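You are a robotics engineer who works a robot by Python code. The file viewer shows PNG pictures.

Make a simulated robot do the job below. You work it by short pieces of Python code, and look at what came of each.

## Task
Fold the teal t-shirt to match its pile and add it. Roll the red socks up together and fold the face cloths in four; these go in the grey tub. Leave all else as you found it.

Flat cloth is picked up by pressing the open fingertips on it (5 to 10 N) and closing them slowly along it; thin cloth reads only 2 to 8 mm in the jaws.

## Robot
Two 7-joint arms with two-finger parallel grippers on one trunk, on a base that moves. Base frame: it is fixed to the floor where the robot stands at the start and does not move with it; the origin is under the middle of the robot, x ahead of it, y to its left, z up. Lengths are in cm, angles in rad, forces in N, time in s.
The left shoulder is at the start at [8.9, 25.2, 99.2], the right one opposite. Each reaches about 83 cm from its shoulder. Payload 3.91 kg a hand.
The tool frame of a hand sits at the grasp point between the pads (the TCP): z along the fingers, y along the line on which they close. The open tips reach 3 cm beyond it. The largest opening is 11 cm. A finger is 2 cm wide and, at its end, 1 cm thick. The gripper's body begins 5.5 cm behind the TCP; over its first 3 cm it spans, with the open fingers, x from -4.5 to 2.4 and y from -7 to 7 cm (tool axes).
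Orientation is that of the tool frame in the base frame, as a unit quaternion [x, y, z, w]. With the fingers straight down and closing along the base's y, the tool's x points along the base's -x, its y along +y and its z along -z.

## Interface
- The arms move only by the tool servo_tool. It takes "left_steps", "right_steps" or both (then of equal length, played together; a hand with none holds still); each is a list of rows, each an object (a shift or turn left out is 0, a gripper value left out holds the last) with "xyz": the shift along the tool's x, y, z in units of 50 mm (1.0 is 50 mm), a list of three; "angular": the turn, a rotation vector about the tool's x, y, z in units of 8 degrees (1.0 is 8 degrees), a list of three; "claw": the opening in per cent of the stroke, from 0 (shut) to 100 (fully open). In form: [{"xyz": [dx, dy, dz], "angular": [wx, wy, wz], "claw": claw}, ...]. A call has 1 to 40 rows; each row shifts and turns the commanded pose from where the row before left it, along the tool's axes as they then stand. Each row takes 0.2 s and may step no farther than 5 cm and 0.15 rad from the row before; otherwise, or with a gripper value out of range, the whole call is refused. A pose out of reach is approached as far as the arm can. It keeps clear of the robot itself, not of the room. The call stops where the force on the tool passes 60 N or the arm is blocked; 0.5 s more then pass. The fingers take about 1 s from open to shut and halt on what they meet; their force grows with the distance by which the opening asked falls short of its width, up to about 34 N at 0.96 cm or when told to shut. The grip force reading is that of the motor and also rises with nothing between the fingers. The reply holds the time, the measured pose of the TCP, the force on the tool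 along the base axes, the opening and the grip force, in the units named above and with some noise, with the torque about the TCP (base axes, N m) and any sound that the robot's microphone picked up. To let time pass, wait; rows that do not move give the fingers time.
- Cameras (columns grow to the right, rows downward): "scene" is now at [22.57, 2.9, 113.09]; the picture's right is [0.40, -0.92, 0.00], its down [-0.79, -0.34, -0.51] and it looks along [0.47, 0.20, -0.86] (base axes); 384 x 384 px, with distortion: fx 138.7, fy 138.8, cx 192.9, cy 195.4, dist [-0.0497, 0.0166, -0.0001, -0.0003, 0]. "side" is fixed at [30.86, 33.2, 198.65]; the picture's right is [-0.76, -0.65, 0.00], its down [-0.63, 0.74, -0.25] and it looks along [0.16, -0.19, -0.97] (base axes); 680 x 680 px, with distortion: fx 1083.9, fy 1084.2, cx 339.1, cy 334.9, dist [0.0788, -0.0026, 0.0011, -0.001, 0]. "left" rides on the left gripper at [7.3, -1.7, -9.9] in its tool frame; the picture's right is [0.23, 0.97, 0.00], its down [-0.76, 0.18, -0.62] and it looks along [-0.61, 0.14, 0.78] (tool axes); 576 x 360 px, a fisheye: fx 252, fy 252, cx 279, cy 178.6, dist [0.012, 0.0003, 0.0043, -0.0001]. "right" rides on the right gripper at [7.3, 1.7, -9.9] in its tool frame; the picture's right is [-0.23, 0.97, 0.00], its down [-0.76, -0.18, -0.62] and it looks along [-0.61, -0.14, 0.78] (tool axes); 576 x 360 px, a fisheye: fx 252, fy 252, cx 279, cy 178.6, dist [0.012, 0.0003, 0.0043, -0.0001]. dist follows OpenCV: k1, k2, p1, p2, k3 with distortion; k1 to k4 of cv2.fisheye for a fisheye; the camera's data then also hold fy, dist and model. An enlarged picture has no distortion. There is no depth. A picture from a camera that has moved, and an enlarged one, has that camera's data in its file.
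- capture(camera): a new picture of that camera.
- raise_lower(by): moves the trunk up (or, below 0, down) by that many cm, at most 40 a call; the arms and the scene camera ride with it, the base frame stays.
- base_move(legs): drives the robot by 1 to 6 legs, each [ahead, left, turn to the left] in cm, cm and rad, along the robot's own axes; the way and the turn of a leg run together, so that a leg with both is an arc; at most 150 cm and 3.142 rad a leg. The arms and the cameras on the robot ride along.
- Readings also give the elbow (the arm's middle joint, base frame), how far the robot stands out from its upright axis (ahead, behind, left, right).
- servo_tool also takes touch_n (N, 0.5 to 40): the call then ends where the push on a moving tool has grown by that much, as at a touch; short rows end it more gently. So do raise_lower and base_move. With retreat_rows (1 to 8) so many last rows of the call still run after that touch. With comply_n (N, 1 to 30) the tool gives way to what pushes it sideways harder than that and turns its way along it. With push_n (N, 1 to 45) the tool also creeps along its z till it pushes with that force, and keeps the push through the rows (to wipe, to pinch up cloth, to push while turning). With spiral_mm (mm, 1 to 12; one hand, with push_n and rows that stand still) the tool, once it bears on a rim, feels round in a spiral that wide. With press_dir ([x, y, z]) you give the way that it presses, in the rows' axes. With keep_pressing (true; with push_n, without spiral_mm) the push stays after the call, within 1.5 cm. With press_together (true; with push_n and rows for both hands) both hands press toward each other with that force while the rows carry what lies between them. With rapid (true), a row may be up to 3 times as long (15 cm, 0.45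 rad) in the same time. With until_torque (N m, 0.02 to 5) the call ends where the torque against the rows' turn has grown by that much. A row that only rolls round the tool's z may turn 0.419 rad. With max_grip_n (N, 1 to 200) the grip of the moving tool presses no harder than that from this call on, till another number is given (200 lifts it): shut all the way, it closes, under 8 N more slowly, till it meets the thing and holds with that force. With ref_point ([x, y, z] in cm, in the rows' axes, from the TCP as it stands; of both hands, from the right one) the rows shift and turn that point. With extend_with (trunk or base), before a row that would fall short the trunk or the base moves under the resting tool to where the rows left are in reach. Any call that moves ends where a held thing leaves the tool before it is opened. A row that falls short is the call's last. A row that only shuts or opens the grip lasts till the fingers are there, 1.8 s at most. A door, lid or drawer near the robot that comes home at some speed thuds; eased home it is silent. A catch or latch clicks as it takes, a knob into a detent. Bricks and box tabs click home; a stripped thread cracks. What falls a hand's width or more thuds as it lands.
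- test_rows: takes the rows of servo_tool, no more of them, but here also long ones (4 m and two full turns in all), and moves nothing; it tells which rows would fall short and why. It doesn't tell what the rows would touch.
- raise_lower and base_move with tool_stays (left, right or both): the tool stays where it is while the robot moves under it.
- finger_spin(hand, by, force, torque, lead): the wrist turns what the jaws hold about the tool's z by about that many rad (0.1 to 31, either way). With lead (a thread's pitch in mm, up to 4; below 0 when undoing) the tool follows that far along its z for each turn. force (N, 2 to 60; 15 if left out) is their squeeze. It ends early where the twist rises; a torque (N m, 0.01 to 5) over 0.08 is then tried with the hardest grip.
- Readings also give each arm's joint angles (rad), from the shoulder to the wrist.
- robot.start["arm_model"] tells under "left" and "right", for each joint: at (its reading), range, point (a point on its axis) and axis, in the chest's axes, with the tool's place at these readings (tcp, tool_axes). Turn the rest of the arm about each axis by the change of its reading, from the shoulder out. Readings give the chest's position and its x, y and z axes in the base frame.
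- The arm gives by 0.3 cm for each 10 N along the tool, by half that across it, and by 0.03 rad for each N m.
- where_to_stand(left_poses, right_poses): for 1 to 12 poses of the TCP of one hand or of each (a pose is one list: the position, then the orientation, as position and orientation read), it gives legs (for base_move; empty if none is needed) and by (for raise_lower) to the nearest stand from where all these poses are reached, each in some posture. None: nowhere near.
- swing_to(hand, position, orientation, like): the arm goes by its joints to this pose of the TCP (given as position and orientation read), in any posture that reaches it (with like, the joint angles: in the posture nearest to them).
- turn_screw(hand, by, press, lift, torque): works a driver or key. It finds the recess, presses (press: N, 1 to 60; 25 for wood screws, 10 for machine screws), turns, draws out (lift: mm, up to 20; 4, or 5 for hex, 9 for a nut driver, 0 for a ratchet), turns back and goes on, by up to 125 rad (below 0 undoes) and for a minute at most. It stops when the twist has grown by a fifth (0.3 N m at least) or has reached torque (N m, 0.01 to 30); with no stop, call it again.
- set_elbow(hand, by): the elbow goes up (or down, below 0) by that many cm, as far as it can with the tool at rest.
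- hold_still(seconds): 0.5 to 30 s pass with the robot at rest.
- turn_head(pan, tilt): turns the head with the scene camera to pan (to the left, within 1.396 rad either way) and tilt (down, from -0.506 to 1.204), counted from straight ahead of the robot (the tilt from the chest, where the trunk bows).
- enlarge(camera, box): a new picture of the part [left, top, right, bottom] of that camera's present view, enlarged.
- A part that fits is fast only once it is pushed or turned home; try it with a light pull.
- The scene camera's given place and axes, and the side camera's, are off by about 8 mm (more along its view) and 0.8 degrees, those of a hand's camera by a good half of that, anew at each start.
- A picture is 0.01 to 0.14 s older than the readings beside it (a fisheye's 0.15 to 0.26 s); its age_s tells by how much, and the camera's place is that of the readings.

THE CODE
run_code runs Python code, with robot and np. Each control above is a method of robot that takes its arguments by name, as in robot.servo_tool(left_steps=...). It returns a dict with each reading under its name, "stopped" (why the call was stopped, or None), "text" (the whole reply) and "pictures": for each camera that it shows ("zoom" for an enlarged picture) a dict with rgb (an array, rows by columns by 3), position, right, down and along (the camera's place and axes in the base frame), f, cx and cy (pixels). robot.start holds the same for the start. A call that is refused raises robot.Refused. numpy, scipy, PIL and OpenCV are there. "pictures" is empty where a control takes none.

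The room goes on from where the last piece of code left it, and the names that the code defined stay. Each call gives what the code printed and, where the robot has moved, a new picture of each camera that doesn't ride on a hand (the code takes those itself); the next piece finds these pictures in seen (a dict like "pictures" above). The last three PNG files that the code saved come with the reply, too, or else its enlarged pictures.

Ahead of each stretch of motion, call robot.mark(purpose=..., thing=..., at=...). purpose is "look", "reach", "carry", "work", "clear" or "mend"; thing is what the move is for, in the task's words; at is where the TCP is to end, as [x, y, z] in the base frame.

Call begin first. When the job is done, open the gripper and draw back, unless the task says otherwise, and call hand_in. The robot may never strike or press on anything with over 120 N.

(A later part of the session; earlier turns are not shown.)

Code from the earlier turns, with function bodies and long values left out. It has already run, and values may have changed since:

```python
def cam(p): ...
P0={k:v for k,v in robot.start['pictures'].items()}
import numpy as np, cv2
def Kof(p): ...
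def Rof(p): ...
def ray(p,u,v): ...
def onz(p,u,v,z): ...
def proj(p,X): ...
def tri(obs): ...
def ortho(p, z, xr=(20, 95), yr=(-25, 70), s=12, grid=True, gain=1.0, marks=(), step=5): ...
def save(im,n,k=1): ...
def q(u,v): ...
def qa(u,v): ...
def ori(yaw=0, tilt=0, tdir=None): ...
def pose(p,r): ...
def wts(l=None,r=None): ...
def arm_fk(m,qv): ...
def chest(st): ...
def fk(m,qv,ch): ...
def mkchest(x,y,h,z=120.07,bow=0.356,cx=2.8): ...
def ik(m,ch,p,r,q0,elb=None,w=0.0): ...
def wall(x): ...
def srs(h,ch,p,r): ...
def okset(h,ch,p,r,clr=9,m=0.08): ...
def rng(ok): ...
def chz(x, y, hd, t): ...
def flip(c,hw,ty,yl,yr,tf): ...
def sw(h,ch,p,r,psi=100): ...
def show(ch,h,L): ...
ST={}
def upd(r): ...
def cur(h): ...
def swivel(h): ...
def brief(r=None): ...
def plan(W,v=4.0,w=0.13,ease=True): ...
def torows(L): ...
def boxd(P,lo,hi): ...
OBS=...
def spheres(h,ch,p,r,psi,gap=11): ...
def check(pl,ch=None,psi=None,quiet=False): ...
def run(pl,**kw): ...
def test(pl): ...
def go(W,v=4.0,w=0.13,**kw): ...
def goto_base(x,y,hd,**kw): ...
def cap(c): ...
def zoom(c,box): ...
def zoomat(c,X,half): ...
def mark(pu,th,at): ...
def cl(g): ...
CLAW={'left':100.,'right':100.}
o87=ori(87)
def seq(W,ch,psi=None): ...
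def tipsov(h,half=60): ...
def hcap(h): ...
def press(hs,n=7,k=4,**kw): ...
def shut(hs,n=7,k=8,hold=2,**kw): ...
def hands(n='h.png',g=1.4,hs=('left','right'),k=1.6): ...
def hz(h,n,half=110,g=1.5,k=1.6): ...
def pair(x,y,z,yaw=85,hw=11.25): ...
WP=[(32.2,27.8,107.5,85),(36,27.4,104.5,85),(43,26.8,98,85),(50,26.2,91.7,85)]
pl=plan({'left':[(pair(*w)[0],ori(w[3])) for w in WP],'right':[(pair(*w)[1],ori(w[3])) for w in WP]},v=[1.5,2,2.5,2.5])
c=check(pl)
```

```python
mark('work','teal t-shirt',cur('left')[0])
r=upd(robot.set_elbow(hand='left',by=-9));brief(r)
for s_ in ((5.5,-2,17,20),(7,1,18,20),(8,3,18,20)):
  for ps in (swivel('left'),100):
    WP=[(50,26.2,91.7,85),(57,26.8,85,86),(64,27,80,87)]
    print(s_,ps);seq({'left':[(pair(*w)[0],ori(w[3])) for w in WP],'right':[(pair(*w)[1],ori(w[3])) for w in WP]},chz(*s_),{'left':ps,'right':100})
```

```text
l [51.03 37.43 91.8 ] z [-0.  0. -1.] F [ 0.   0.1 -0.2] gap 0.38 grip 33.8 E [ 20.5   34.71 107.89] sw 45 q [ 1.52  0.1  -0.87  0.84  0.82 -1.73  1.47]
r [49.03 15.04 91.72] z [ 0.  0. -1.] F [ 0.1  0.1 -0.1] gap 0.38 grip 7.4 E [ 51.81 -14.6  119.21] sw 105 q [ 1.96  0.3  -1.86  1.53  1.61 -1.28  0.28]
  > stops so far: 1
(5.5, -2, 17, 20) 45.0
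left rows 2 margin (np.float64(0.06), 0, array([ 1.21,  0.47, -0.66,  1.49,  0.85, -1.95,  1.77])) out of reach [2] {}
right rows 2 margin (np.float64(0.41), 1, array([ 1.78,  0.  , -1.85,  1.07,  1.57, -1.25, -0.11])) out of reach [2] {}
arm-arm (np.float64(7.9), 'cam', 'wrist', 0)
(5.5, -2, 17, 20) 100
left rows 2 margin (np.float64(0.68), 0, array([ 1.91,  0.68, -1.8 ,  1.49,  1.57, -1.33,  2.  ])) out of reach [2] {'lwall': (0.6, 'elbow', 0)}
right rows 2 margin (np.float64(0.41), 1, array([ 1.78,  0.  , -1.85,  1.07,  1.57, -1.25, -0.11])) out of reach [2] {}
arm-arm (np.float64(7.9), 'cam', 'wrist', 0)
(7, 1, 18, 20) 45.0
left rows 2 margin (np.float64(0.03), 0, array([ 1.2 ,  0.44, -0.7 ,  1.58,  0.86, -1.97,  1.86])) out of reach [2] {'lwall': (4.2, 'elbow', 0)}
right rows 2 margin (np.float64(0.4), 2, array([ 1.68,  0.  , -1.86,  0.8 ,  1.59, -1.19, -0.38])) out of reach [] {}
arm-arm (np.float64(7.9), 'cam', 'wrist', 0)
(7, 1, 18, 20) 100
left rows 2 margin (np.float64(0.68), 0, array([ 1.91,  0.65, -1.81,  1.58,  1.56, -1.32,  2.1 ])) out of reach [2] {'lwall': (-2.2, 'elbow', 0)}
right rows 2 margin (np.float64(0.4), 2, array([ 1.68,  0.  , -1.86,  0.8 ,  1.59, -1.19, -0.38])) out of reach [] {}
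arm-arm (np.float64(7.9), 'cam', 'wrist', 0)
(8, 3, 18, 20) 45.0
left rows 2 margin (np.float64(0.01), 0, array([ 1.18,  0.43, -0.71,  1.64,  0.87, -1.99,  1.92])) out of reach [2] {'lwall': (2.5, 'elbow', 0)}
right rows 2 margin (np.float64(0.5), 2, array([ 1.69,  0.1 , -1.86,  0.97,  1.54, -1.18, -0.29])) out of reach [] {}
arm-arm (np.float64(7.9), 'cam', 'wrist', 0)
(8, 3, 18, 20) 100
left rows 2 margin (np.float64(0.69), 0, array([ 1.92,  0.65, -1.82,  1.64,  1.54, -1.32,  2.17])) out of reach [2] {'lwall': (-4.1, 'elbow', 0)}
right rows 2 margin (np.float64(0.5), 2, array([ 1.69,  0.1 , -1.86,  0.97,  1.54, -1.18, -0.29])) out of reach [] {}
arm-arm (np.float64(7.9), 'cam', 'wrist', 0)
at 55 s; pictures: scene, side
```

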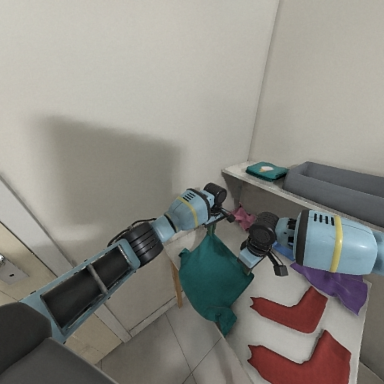

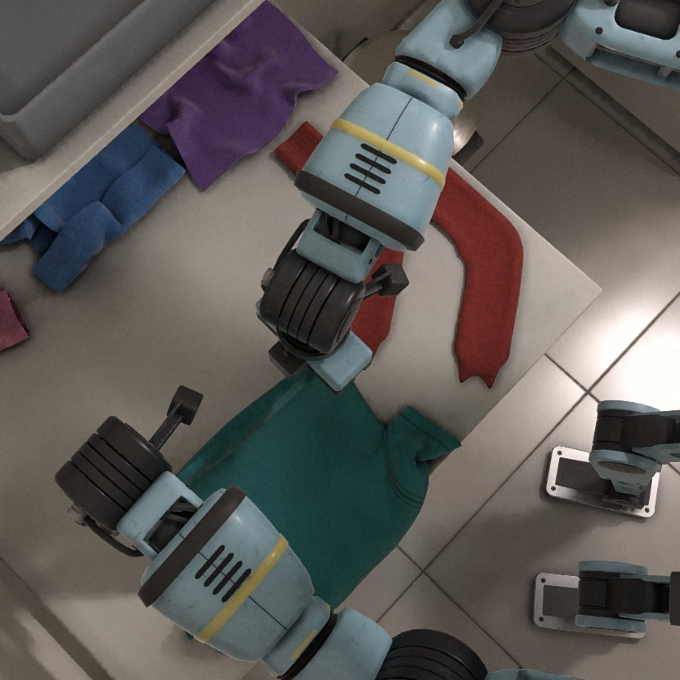

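```python
r=goto_base(5.5,-2,17.5,tool_stays='both')
WP=[(54,26.6,88,86),(58,27,84.5,87)]
pl=plan({'left':[(pair(*w)[0],ori(w[3])) for w in WP],'right':[(pair(*w)[1],ori(w[3])) for w in WP]},v=2.5)
c=check(pl);test(pl)
if not r['stopped'] and not c['left'][1]:
    mark('work','teal t-shirt',pair(*WP[-1])[0]);r=run(pl)
    save(zoomat('scene',[45,28,78],55)['rgb'],'c.png',2.4)
```

```text
l [50.86 37.55 91.72] z [ 0.  0. -1.] F [ 0.   0.  -0.2] gap 0.38 grip 33.6 E [ 21.89  43.79 101.8 ] sw 45 q [ 1.25  0.47 -0.71  1.47  0.88 -1.92  1.78]
r [48.93 15.2  91.66] z [-0.  0. -1.] F [ 0.  -0.1 -0.2] gap 0.38 grip 7.2 E [ 49.42 -14.7  118.7 ] sw 100 q [ 1.94  0.1  -1.84  1.48  1.6  -1.3   0.2 ]
  > stops so far: 1
base [5.84, -2.04, 0.31]
left rows 6 margin (np.float64(0.06), 0, array([ 1.23,  0.45, -0.67,  1.47,  0.84, -1.94,  1.76])) out of reach [] {}
right rows 6 margin (np.float64(0.41), 6, array([ 1.77,  0.  , -1.85,  1.01,  1.58, -1.25, -0.18])) out of reach [] {}
arm-arm (np.float64(7.9), 'cam', 'body', 0)
every row is in reach
l [58.58 38.23 84.59] z [ 0.  0. -1.] F [0.  0.2 0.4] gap 0.38 grip 33.6 E [ 27.71  38.6  104.21] sw 50 q [ 1.39  0.27 -0.84  0.88  0.81 -1.61  1.6 ]
r [57.4  15.76 84.57] z [-0.  0. -1.] F [0.1 0.2 0.1] gap 0.38 grip 7.4 E [ 47.81 -11.91 113.2 ] sw 100 q [ 1.77  0.01 -1.85  1.01  1.58 -1.25 -0.18]
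  > left joints allow a turn about the tool's z of: [4.712, -1.92]
  > right joints allow a turn about the tool's z of: [3.142, -2.793]
  > stops so far: 1
at 60 s; pictures: scene, side, c.png
```

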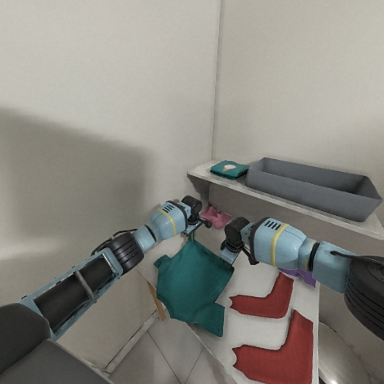

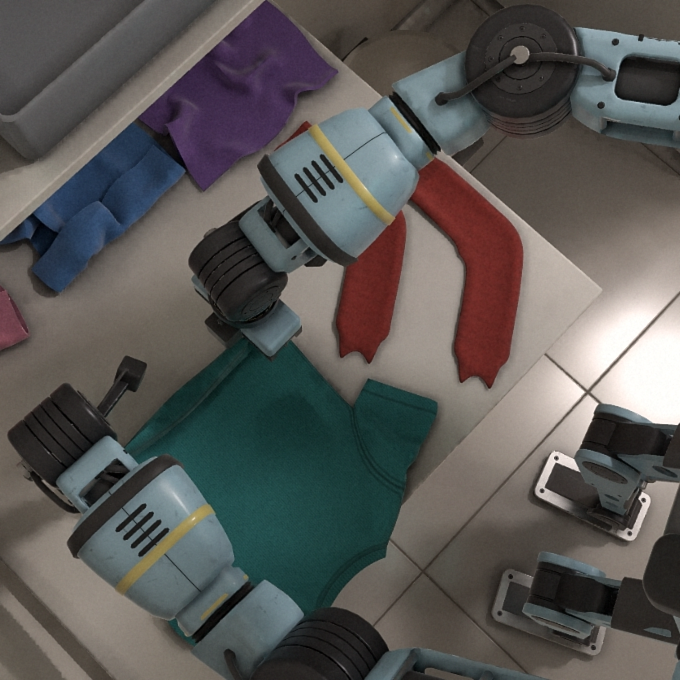

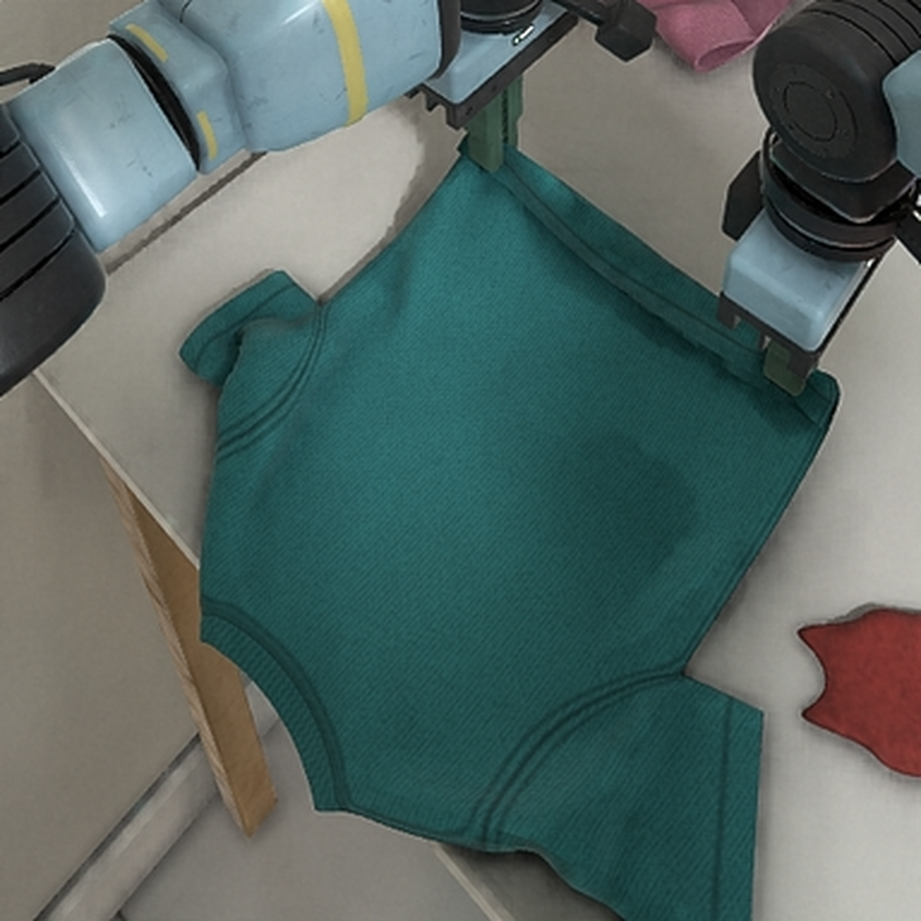

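```python
save(ortho(cap('side'),76.1,xr=(25,85),yr=(-10,58),s=15,gain=1.3),'a.png')
def score(ch,h,L,ps):
    m=9;c=99
    for p,r_ in L:
        o=spheres(h,ch,np.array(p,float),r_,ps)
        if o is None: return -9,-9
        m=min(m,o[1],o[2][3]-0.45);P=np.array([s[1] for s in o[0][:4]]);rd=np.array([s[2] for s in o[0][:4]])
        for k in('shelf','lwall','table'): c=min(c,(boxd(P,*OBS[k])-rd).min())
    return m,c
def search(LL,RR,bxs,bys,hds,ts,pls=(30,45,60,80),prs=(50,75,100),n=12):
    res=[]
    for bx in bxs:
     for by in bys:
      if np.hypot(bx-33.5,by+11)<29 or np.hypot(bx-36.5,by-49)<29: continue
      for hd in hds:
       for t in ts:
        ch=chz(bx,by,hd,t);f=lambda mc:min(mc[0]*15,mc[1])
        a=max((f(score(ch,'left',LL,p)),p) for p in pls) if LL else (9,0)
        if a[0]<0: continue
        b=max((f(score(ch,'right',RR,p)),p) for p in prs) if RR else (9,0)
        res.append((round(min(a[0],b[0]),1),bx,by,hd,t,round(a[0],1),a[1],round(b[0],1),b[1]))
    res.sort(reverse=True)
    for x in res[:n]: print(*x)
o0=ori(-3)
LF=[((44,9,79),o0),((44,21,91),o0),((44,33,80),o0)];RF=[((65,17,79),o0),((65,22,85),o0),((65,27,80),o0)]
print('fold only');search(LF,RF,(5,8,11,14),(-2,2,6,10),(15,25,35,45),(14,20))
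print('with pull');search(LF+[((63.5,39,79.5),o87)],RF+[((62.5,16.5,79.5),o87)],(5,8,11,14),(-2,2,6,10),(10,15,20,25),(10,14,20))
LF2=[((45,46,79),o0),((45,34,91),o0),((45,22,80),o0)];RF2=[((66,38,79),o0),((66,33,85),o0),((66,28,80),o0)]
print('left fold');search(LF2,RF2,(8,11,14,17),(2,6,10,14),(25,35,45,55),(14,20))
```

```text
fold only
1.8 5 2 35 14 1.8 80 5.1 75
1.5 8 6 35 20 1.5 60 4.3 75
1.5 5 -2 35 14 3.7 80 1.5 100
1.4 5 2 35 20 2.0 60 1.4 100
0.7 5 6 35 14 0.7 60 5.0 75
0.7 5 -2 45 14 0.7 60 4.2 75
0.5 5 10 25 20 0.5 45 3.5 100
0.5 5 6 35 20 0.5 60 5.4 75
0.4 8 6 35 14 0.4 60 4.0 75
0.3 5 -2 45 20 0.3 60 4.4 75
0.1 11 10 35 20 0.1 45 3.3 75
-135 5 6 25 20 1.0 60 -135 100
with pull
-135 5 2 10 20 0.5 60 -135 100
-135 5 -2 15 14 0.5 60 -135 100
-135 5 -2 10 14 0.3 60 -135 100
left fold
1.8 8 6 45 20 2.8 60 1.8 100
1.4 8 10 45 20 1.4 45 4.1 50
0.8 8 6 45 14 0.8 60 3.3 75
0.7 11 10 45 20 0.7 45 3.6 50
0.3 14 14 55 20 0.3 45 2.1 50
0.2 11 10 55 20 0.2 60 2.8 50
0.1 11 10 55 14 0.1 60 1.0 75
0.1 8 14 45 20 0.1 45 3.5 50
0.1 8 6 55 14 0.1 60 2.5 75
-135 8 6 35 20 0.5 45 -135 100
at 60 s; pictures: a.png
```

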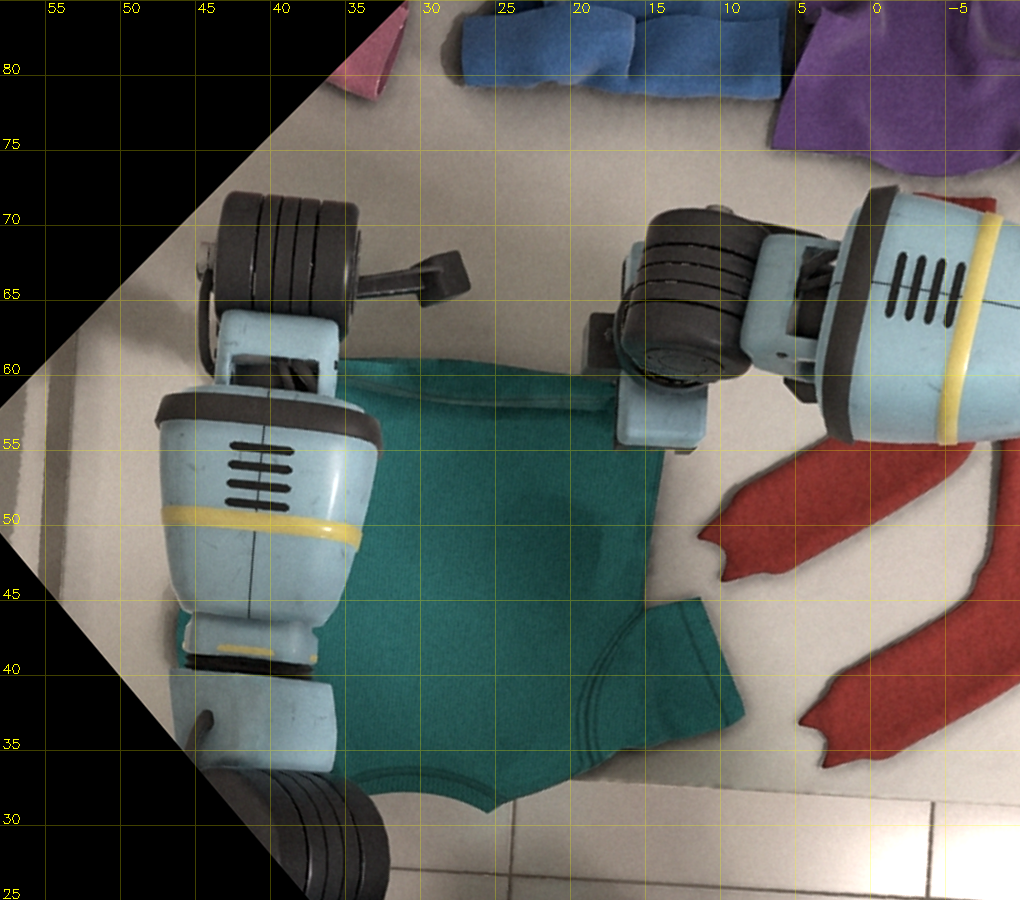

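```python
mark('work','teal t-shirt',pair(61.6,27.2,80.2,87)[0])
r=upd(robot.raise_lower(by=-6,tool_stays='both'));brief(r)
WP=[(60,27.1,82.3,87),(61.6,27.2,80.2,87)]
pl=plan({'left':[(pair(*w)[0],ori(w[3])) for w in WP],'right':[(pair(*w)[1],ori(w[3])) for w in WP]},v=1.5)
c=check(pl);test(pl)
if not c['left'][1]:
    r=run(pl)
    mark('clear','teal t-shirt',cur('left')[0])
    r=upd(robot.servo_tool(left_steps=[{'claw':40}],right_steps=[{'claw':40}]));CLAW.update(left=40.,right=40.);brief(r)
    hz('left','a.png');hz('right','b.png')
    save(zoomat('scene',[50,28,78],50)['rgb'],'c.png',2.4)
```

```text
l [58.61 38.29 84.61] z [ 0.  0. -1.] F [-0.2  0.2  0.1] gap 0.38 grip 33.6 E [28.3  41.51 98.29] sw 50 q [ 1.52  0.34 -0.79  1.13  0.85 -1.8   1.7 ]
r [57.42 15.79 84.6 ] z [ 0.  0. -1.] F [-0.2  0.2 -0.4] gap 0.38 grip 7.1 E [ 50.9  -13.6  110.71] sw 100 q [ 2.01  0.08 -1.8   1.22  1.61 -1.33 -0.07]
  > stops so far: 1
left rows 5 margin (np.float64(0.22), 0, array([ 1.54,  0.36, -0.83,  1.13,  0.89, -1.79,  1.72])) out of reach [] {}
right rows 5 margin (np.float64(0.41), 5, array([ 1.93,  0.01, -1.83,  0.98,  1.61, -1.29, -0.23])) out of reach [] {}
arm-arm (np.float64(7.9), 'cam', 'wrist', 2)
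every row is in reach
l [62.12 38.37 80.14] z [ 0.  0. -1.] F [-0.5  0.   0.4] gap 0.38 grip 34.1 E [31.3  37.69 99.59] sw 45 q [ 1.58  0.2  -0.82  0.77  0.8  -1.62  1.57]
r [61.01 15.97 80.12] z [-0.  0. -1.] F [-0.2 -0.1  0.3] gap 0.38 grip 7.3 E [ 49.78 -11.61 107.4 ] sw 100 q [ 1.91  0.01 -1.81  0.97  1.59 -1.3  -0.24]
  > left joints allow a turn about the tool's z of: [4.538, -1.571]
  > right joints allow a turn about the tool's z of: [3.142, -2.618]
  > stops so far: 1
l [62.13 38.36 80.16] z [ 0.  0. -1.] F [-0.2 -0.1  0.1] gap 4.4 grip 0.0 E [31.3  37.69 99.59] sw 45 q [ 1.58  0.21 -0.82  0.77  0.8  -1.62  1.57]
r [61.03 15.95 80.1 ] z [-0.  0. -1.] F [-0.3  0.   0.2] gap 4.4 grip 0.0 E [ 49.78 -11.61 107.4 ] sw 100 q [ 1.91  0.02 -1.81  0.97  1.59 -1.29 -0.24]
  > left joints allow a turn about the tool's z of: [4.538, -1.571]
  > right joints allow a turn about the tool's z of: [3.142, -2.618]
  > stops so far: 1
at 64 s; pictures: scene, side, a.png, b.png, c.png
```

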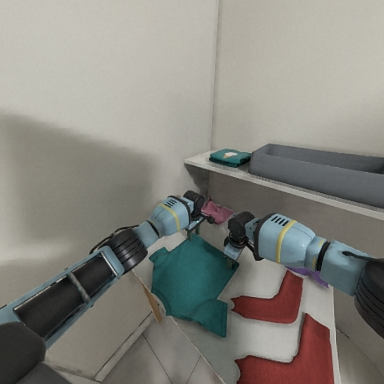

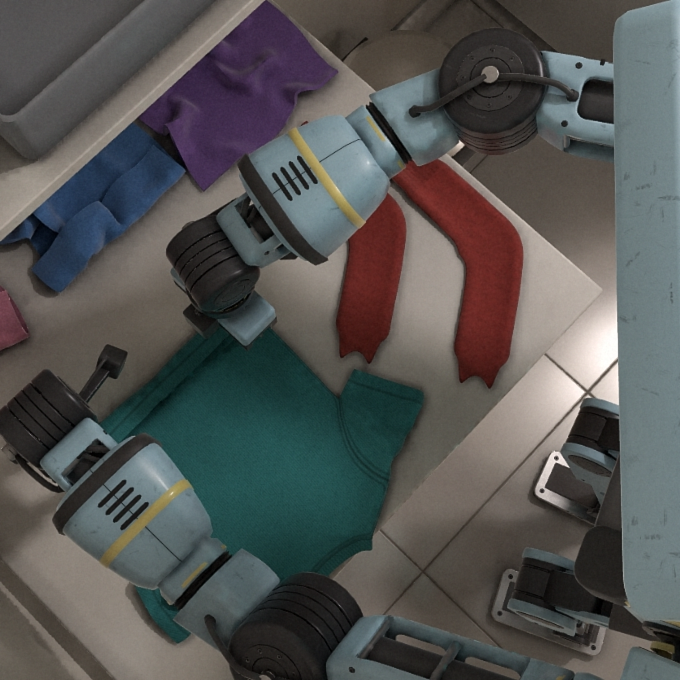

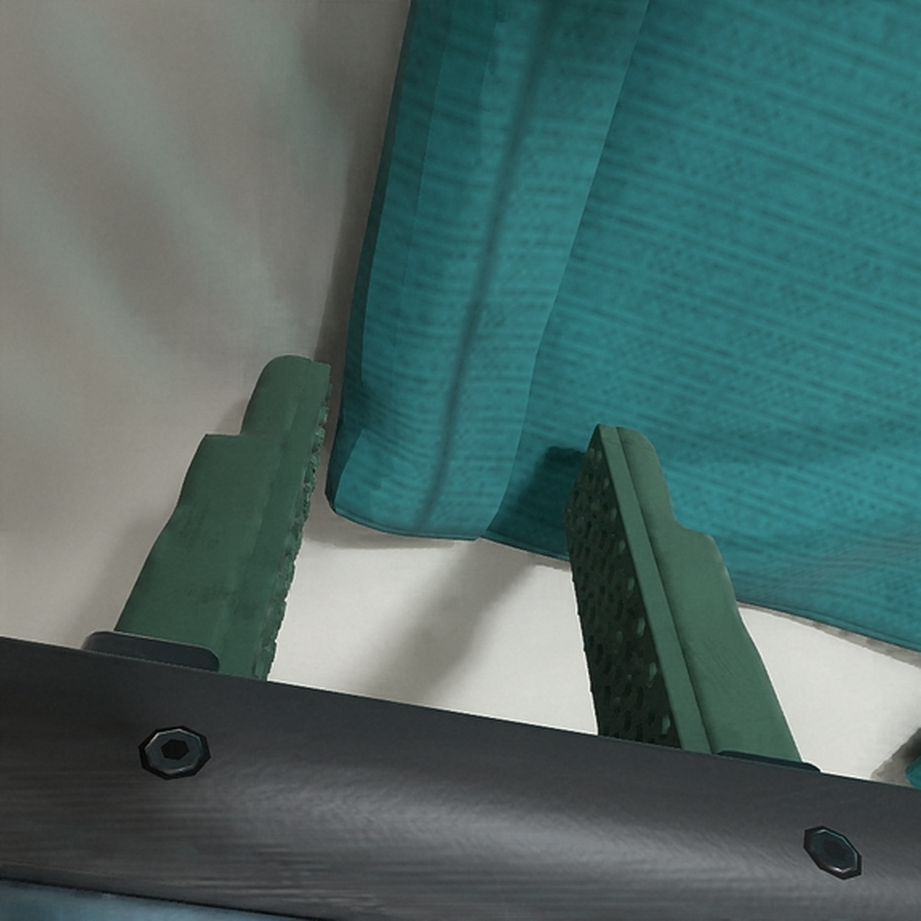

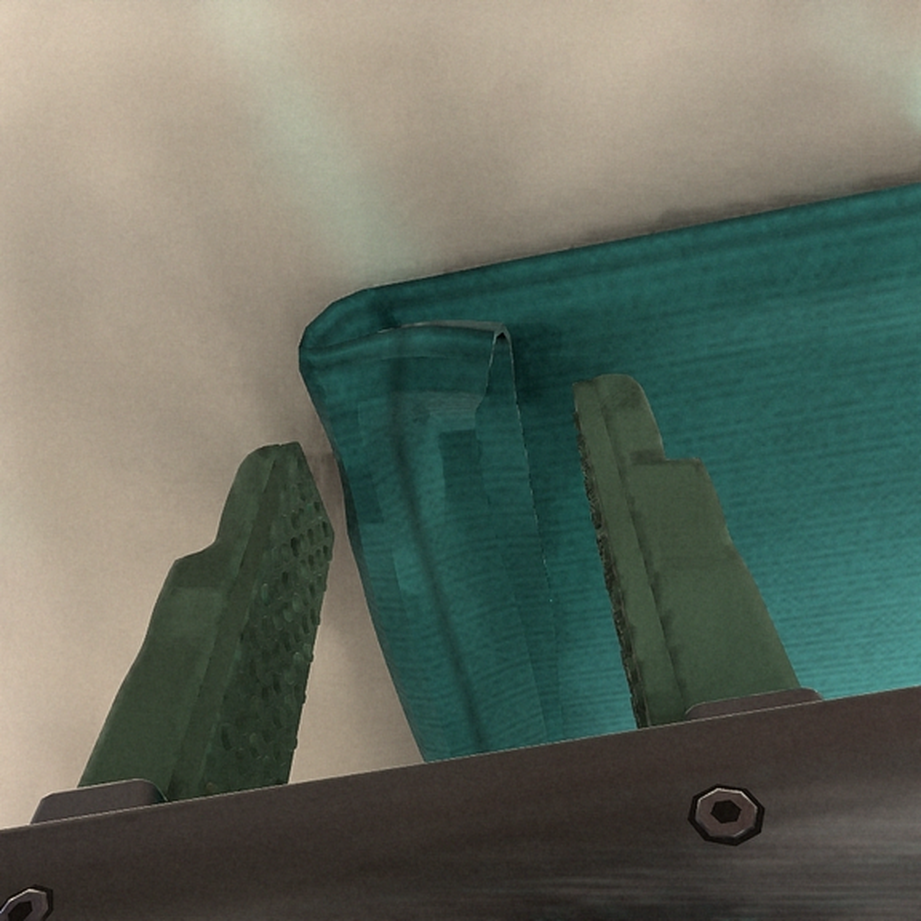

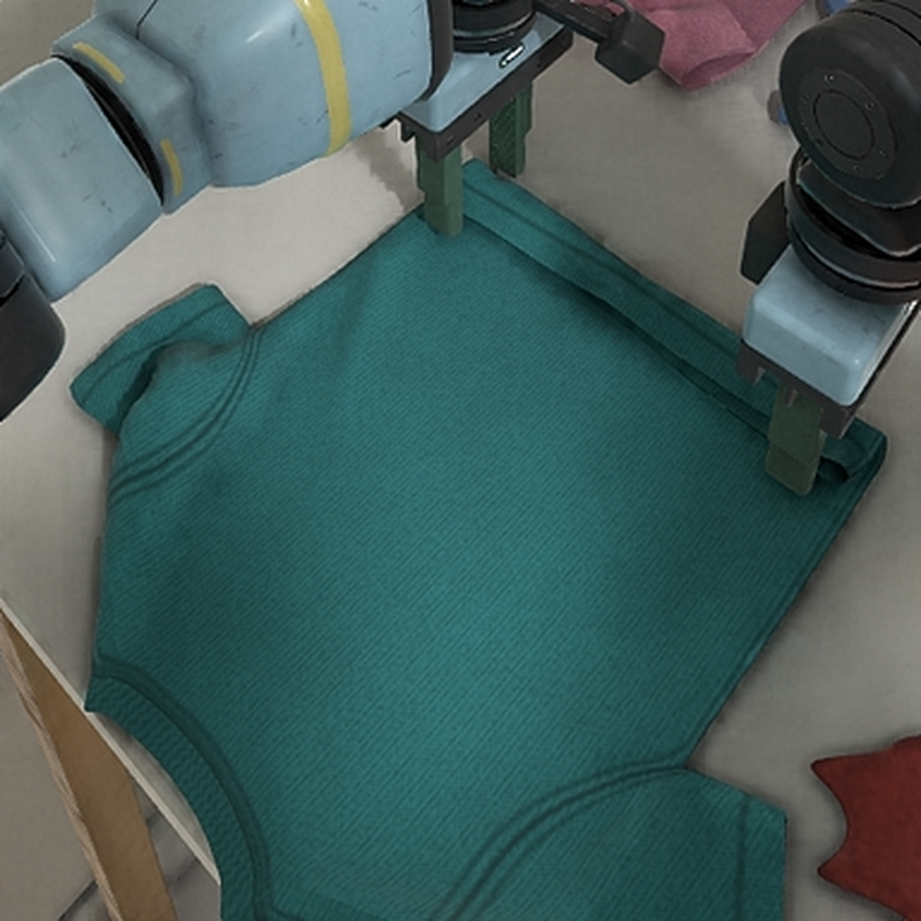

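```python
def tipway(tip,r,loc): return np.array(tip,float)-r.apply(loc)
W={}
for h in('left','right'):
    p,R_=cur(h);loc=[0,2.2,3];t0=p+R_.apply(loc);u=np.array([np.cos(-.053),np.sin(-.053),0]);W[h]=[]
    for d,z,th in((0.2,76.45,0),(2.5,76.55,6),(5.5,76.75,14),(8,77.2,21)):
        rr=ori(87,th,-3);t=t0+u*d;t[2]=z;W[h].append((tipway(t,rr,loc),rr))
pl=plan(W,v=[0.6,1.2,1.5,1.5]);c=check(pl);test(pl)
if not c['left'][1]:
    mark('work','teal t-shirt',W['left'][-1][0]);r=run(pl)
    hz('left','a.png',150);hz('right','b.png',150)
    save(zoomat('scene',[50,28,78],50)['rgb'],'c.png',2.4)
```

```text
left rows 8 margin (np.float64(0.37), 0, array([ 1.57,  0.2 , -0.78,  0.77,  0.76, -1.64,  1.56])) out of reach [] {}
right rows 8 margin (np.float64(0.41), 8, array([ 1.91,  0.01, -1.83,  0.97,  1.22, -1.21, -0.11])) out of reach [] {}
arm-arm (np.float64(7.9), 'cam', 'body', 8)
every row is in reach
l [68.89 38.   80.74] z [ 0.35 -0.02 -0.94] F [0.1 0.1 0.1] gap 4.4 grip 0.0 E [31.31 37.09 98.91] sw 45 q [ 1.56  0.18 -0.76  0.75  0.75 -1.27  1.54]
r [67.79 15.59 80.85] z [ 0.36 -0.02 -0.93] F [-0.1  0.   0. ] gap 4.4 grip 0.0 E [ 49.81 -11.01 108.91] sw 110 q [ 1.98 -0.01 -1.95  0.98  1.33 -1.15 -0.09]
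  > left joints allow a turn about the tool's z of: [4.538, -1.571]
  > right joints allow a turn about the tool's z of: [3.142, -2.793]
  > stops so far: 1
at 66 s; pictures: scene, side, a.png, b.png, c.png
```

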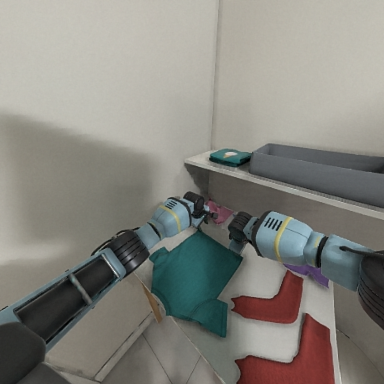

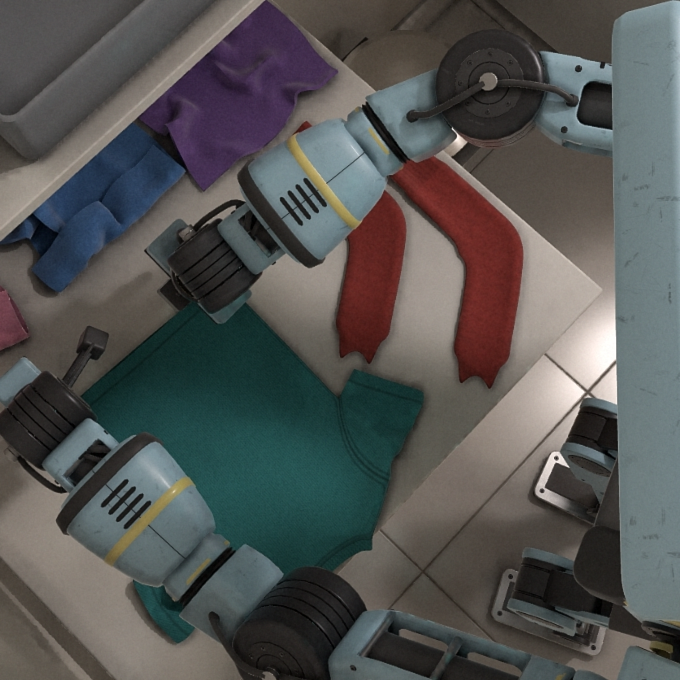

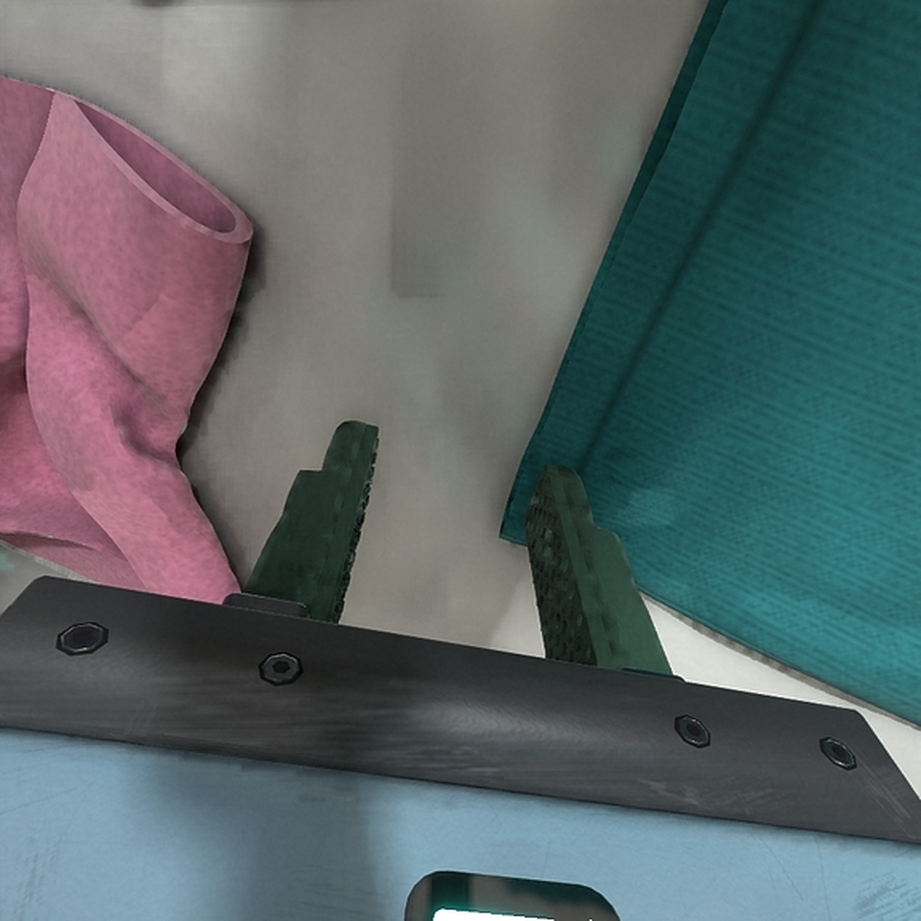

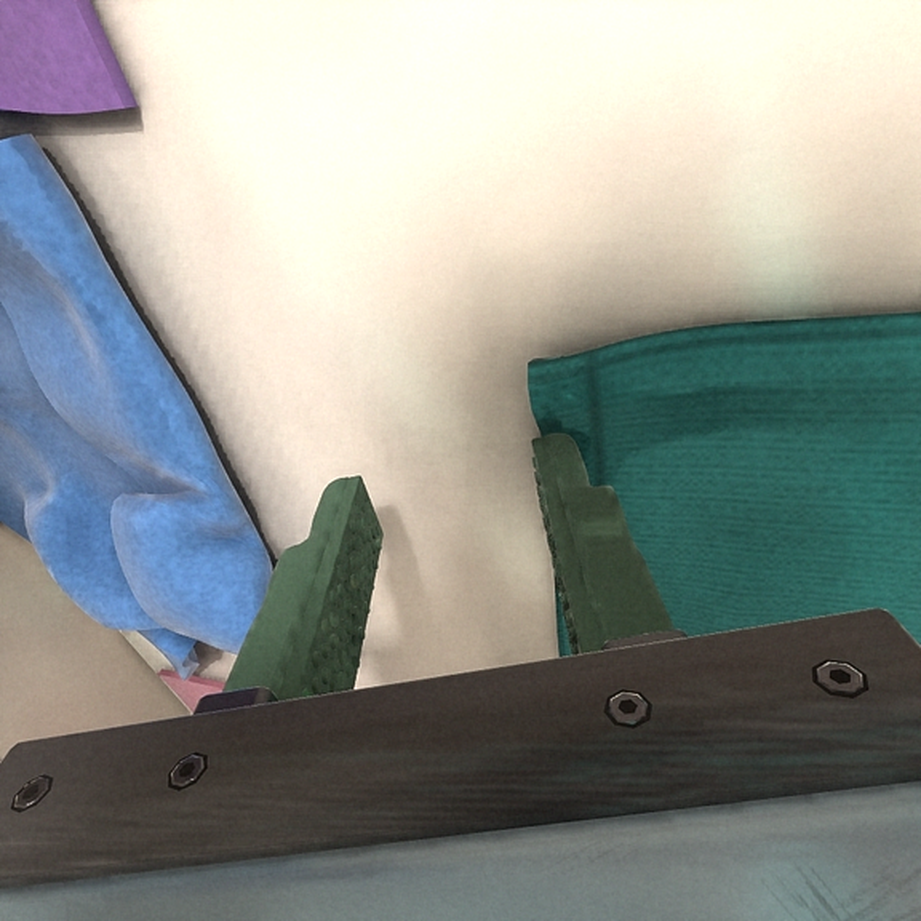

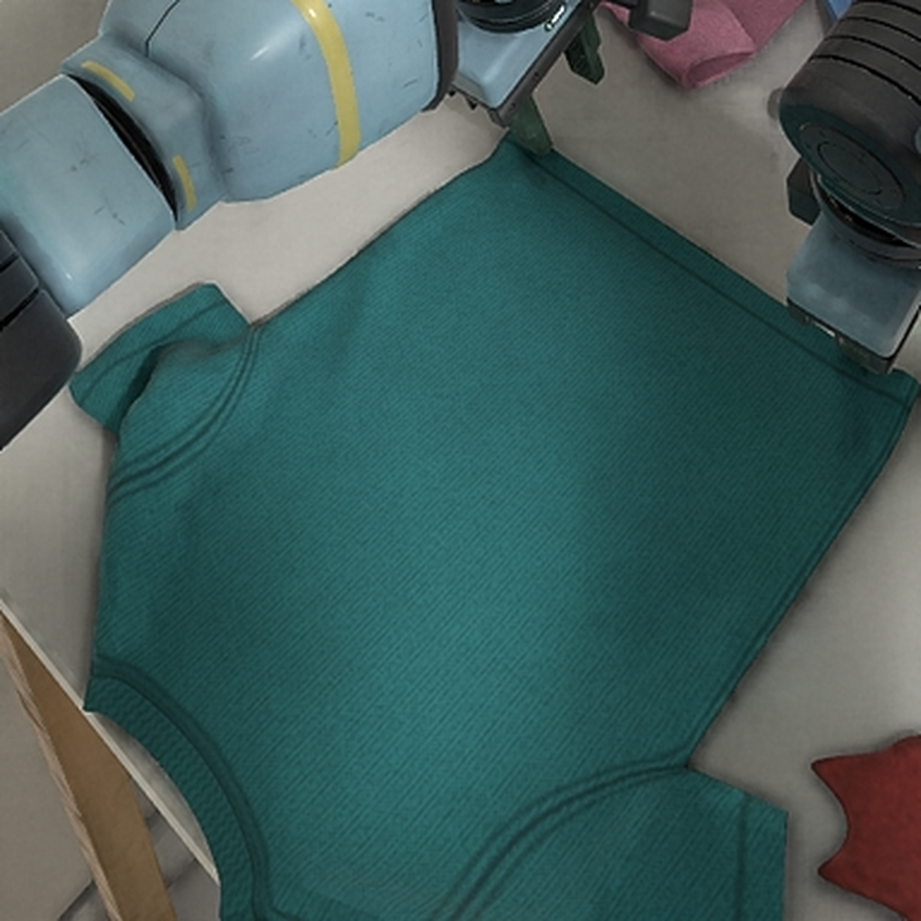

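```python
print(onz(P0['side'],233,667,76.2),onz(P0['side'],399,486,76.2))
def topview(n='a.png',xr=(28,78),yr=(0,56),s=19,z=76.2,marks=(),src='side',gain=1.35):
    c=[(xr[0]+xr[1])/2,(yr[0]+yr[1])/2,z]
    if src=='side': p=cap('side')
    elif src=='scene':
        p0=cap('scene');uv=proj(p0,np.array([[x,y,z] for x in xr for y in yr]));lo=uv.min(0);hi=uv.max(0);m=(lo+hi)/2;h=min((hi-lo).max()/2,190)
        m=np.clip(m,h,384-h);p=zoom('scene',[m[0]-h,m[1]-h,m[0]+h,m[1]+h])
    else: p=hcap(src)
    save(ortho(p,z,xr=xr,yr=yr,s=s,gain=gain,marks=marks),n);return p
topview('a.png');topview('b.png',src='scene')
LF=[((42.5,11,79),o0),((42.5,21,91),o0),((42.5,31,80),o0)];RF=[((65.5,16,79),o0),((65.5,22,82),o0),((65.5,28,80),o0)]
LF2=[((44,45,79),o0),((44,34,91),o0),((44,22,80),o0)];RF2=[((66,39,79),o0),((66,33,82),o0),((66,28,80),o0)]
for s_ in((6,2,35,14),(7,4,40,14),(8,6,44,14)):
    ch=chz(*s_);print(s_)
    for h,L in(('left',LF),('right',RF),('left',LF2),('right',RF2)):
        print(h,[(ps,np.round(score(ch,h,L,ps),2)) for ps in((45,60,80,100) if h=='left' else (50,75,100))])
```

```text
[35.81 44.9  76.2 ] [34.53 18.53 76.2 ]
(6, 2, 35, 14)
left [(45, array([-0.1 ,  7.42])), (60, array([0.08, 3.91])), (80, array([0.24, 1.12])), (100, array([0.19, 0.77]))]
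right [(50, array([0.24, 7.92])), (75, array([0.41, 5.68])), (100, array([0.41, 4.16]))]
left [(45, array([-0.07,  3.99])), (60, array([0.1 , 1.08])), (80, array([ 0.35, -1.54])), (100, array([ 0.44, -2.29]))]
right [(50, array([-9, -9])), (75, array([-9, -9])), (100, array([-9, -9]))]
(7, 4, 40, 14)
left [(45, array([-0.08,  7.14])), (60, array([0.09, 3.74])), (80, array([0.11, 1.07])), (100, array([0.06, 0.79]))]
right [(50, array([0.18, 7.73])), (75, array([0.44, 4.91])), (100, array([0.73, 2.89]))]
left [(45, array([-0.06,  3.64])), (60, array([0.11, 0.7 ])), (80, array([ 0.35, -1.83])), (100, array([ 0.31, -2.51]))]
right [(50, array([-9, -9])), (75, array([-9, -9])), (100, array([-9, -9]))]
(8, 6, 44, 14)
left [(45, array([-0.07,  6.68])), (60, array([0.03, 3.35])), (80, array([0.01, 0.76])), (100, array([-0.05,  0.53]))]
right [(50, array([0.13, 7.69])), (75, array([0.42, 4.45])), (100, array([0.74, 1.84]))]
left [(45, array([-0.05,  3.  ])), (60, array([0.11, 0.08])), (80, array([ 0.25, -2.41])), (100, array([ 0.2 , -3.04]))]
right [(50, array([0.23, 7.1 ])), (75, array([0.35, 4.77])), (100, array([0.35, 3.08]))]
at 66 s; pictures: a.png, b.png
```

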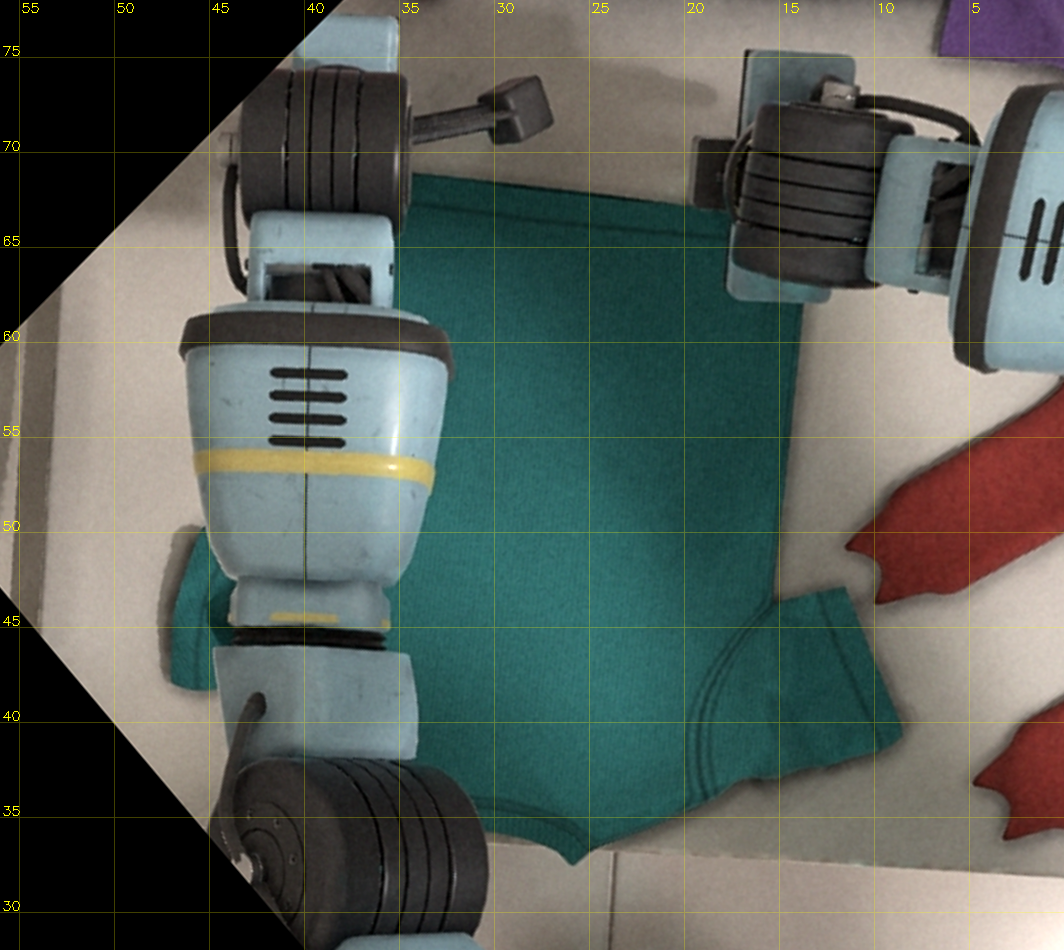

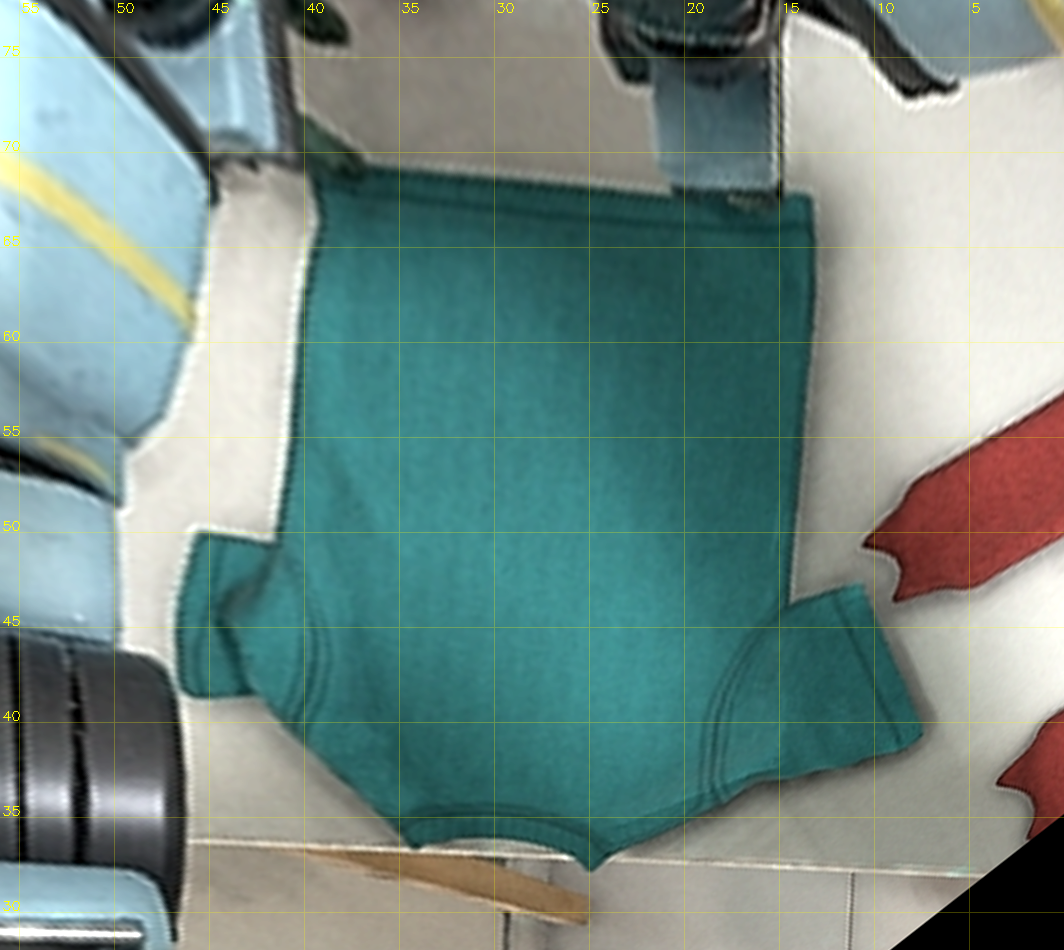

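```python
SO=np.array([33,29.8]);SA=np.radians(-5.5)
def sp(l,s,z): return np.array([SO[0]+l*np.cos(SA)-s*np.sin(SA),SO[1]+l*np.sin(SA)+s*np.cos(SA),z])
oS=ori(-5.5)
pl=plan({'left':[((65,36,85),ori(70,12,-3),cl(4)),((47,21,87),ori(10),cl(3.2))],'right':[((67,15.5,84),ori(65,10,-3),cl(4)),(sp(33,-11.7,84),oS,cl(2.8))]})
c=check(pl);test(pl)
mark('reach','teal t-shirt',sp(10.5,-17.7,79.3))
r=run(pl)
r=goto_base(6,1.5,34,tool_stays='both')
pl=plan({'left':[(sp(10.5,-17.7,83),oS)],'right':[(sp(33,-11.7,83),oS)]},v=3)
c=check(pl);test(pl)
```

```text
left rows 14 margin (np.float64(-0.07), 14, array([ 1.33,  0.3 , -0.87,  1.83,  0.93, -2.08,  0.97])) out of reach [] {}
right rows 14 margin (np.float64(0.37), 10, array([ 2.04, -0.03, -1.95,  0.84,  1.75, -1.28,  0.82])) out of reach [] {'shelf': (3.3, 'wrist', 13)}
arm-arm (np.float64(0.5), 'body', 'cam', 12)
every row is in reach
l [46.97 21.02 86.82] z [ 0.  0. -1.] F [0.4 0.4 0.1] gap 3.43 grip 0.1 E [ 27.5   44.42 100.8 ] sw 70 q [ 1.64  0.46 -1.26  1.83  1.23 -1.77  1.15]
r [64.71 14.99 83.95] z [-0.  0. -1.] F [-0.2 -0.1  0.2] gap 2.78 grip 0.1 E [ 50.09 -11.5  109.01] sw 100 q [ 1.97  0.01 -1.76  0.86  1.63 -1.37  1.27]
  > left joints allow a turn about the tool's z of: [4.189, -1.92]
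  > right joints allow a turn about the tool's z of: [1.745, -4.189]
  > stops so far: 1
l [47.01 20.83 86.86] z [-0.    0.01 -1.  ] F [-0.1  0.2  0. ] gap 3.43 grip 0.0 E [ 24.42  41.3  101.3 ] sw 65 q [ 1.69  0.01 -1.34  1.5   1.18 -1.76  1.  ]
r [64.74 14.83 83.97] z [-0.  0. -1.] F [ 0.  -0.2  0. ] gap 2.78 grip 0.0 E [ 58.2  -14.29 110.9 ] sw 100 q [ 2.02  0.63 -1.81  1.49  1.56 -1.31  1.56]
  > stops so far: 1
base [5.59, 1.29, 0.584]
left rows 5 margin (np.float64(0.23), 0, array([ 1.67,  0.  , -1.32,  1.5 ,  1.16, -1.78,  0.99])) out of reach [] {}
right rows 5 margin (np.float64(0.69), 0, array([ 2.01,  0.63, -1.8 ,  1.49,  1.56, -1.31,  1.56])) out of reach [] {'shelf': (3.3, 'wrist', 0)}
arm-arm (np.float64(2.2), 'body', 'cam', 0)
every row is in reach
at 72 s; pictures: scene, side
```

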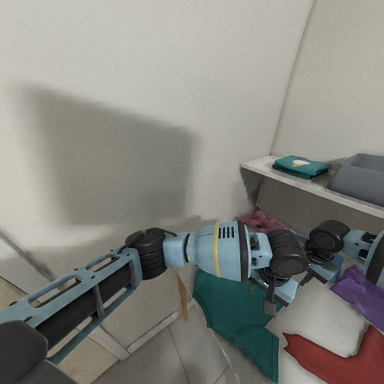

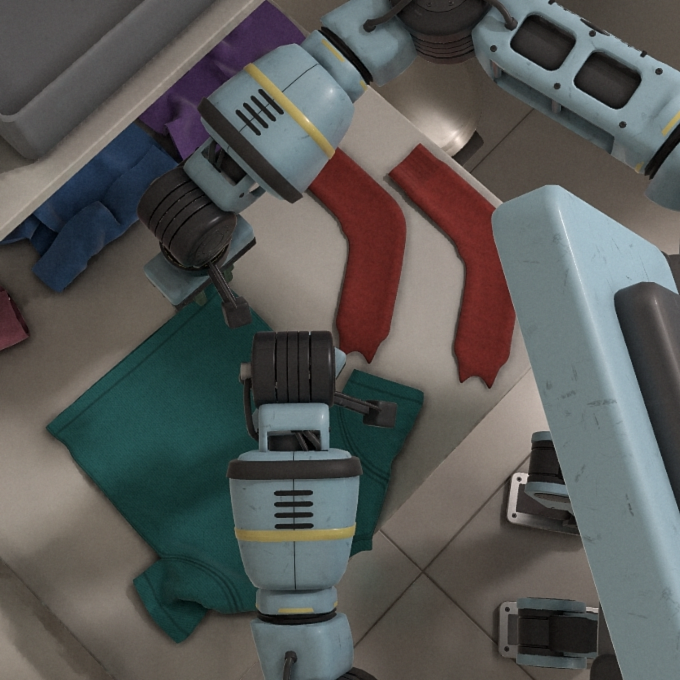

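```python
r=run(pl)
def near(h,n,half=9,z=76.2,marks=(),g=1.5):
    p,R_=cur(h);im=ortho(hcap(h),z,xr=(p[0]-half,p[0]+half),yr=(p[1]-half,p[1]+half),s=450/half,gain=g,marks=marks,step=2)
    s=450/half;gp=ST[h+'_finger_gap']/2
    for sg in(-1,1):
        P=np.array([p+R_.apply([x,sg*y,3]) for x,y in((-1,gp),(1,gp),(1,gp+1),(-1,gp+1))])
        cv2.polylines(im,[np.stack([(p[1]+half-P[:,1])*s,(p[0]+half-P[:,0])*s],1).astype(np.int32)],True,(255,0,255),1)
    save(im,n)
near('left','a.png');near('right','b.png')
```

```text
l [41.73 11.16 83.03] z [-0.  0. -1.] F [ 0.1  0.2 -0.1] gap 3.43 grip 0.1 E [25.  36.8 98.3] sw 65 q [ 1.59 -0.12 -1.47  1.62  1.11 -1.74  0.98]
r [64.7  14.98 83.01] z [-0.  0. -1.] F [0.  0.1 0.2] gap 2.78 grip 0.0 E [ 58.19 -14.01 110.4 ] sw 100 q [ 2.    0.62 -1.81  1.48  1.55 -1.3   1.55]
  > left joints allow a turn about the tool's z of: [4.014, -2.094]
  > right joints allow a turn about the tool's z of: [1.396, -4.538]
  > stops so far: 1
at 73 s; pictures: scene, side, a.png, b.png
```

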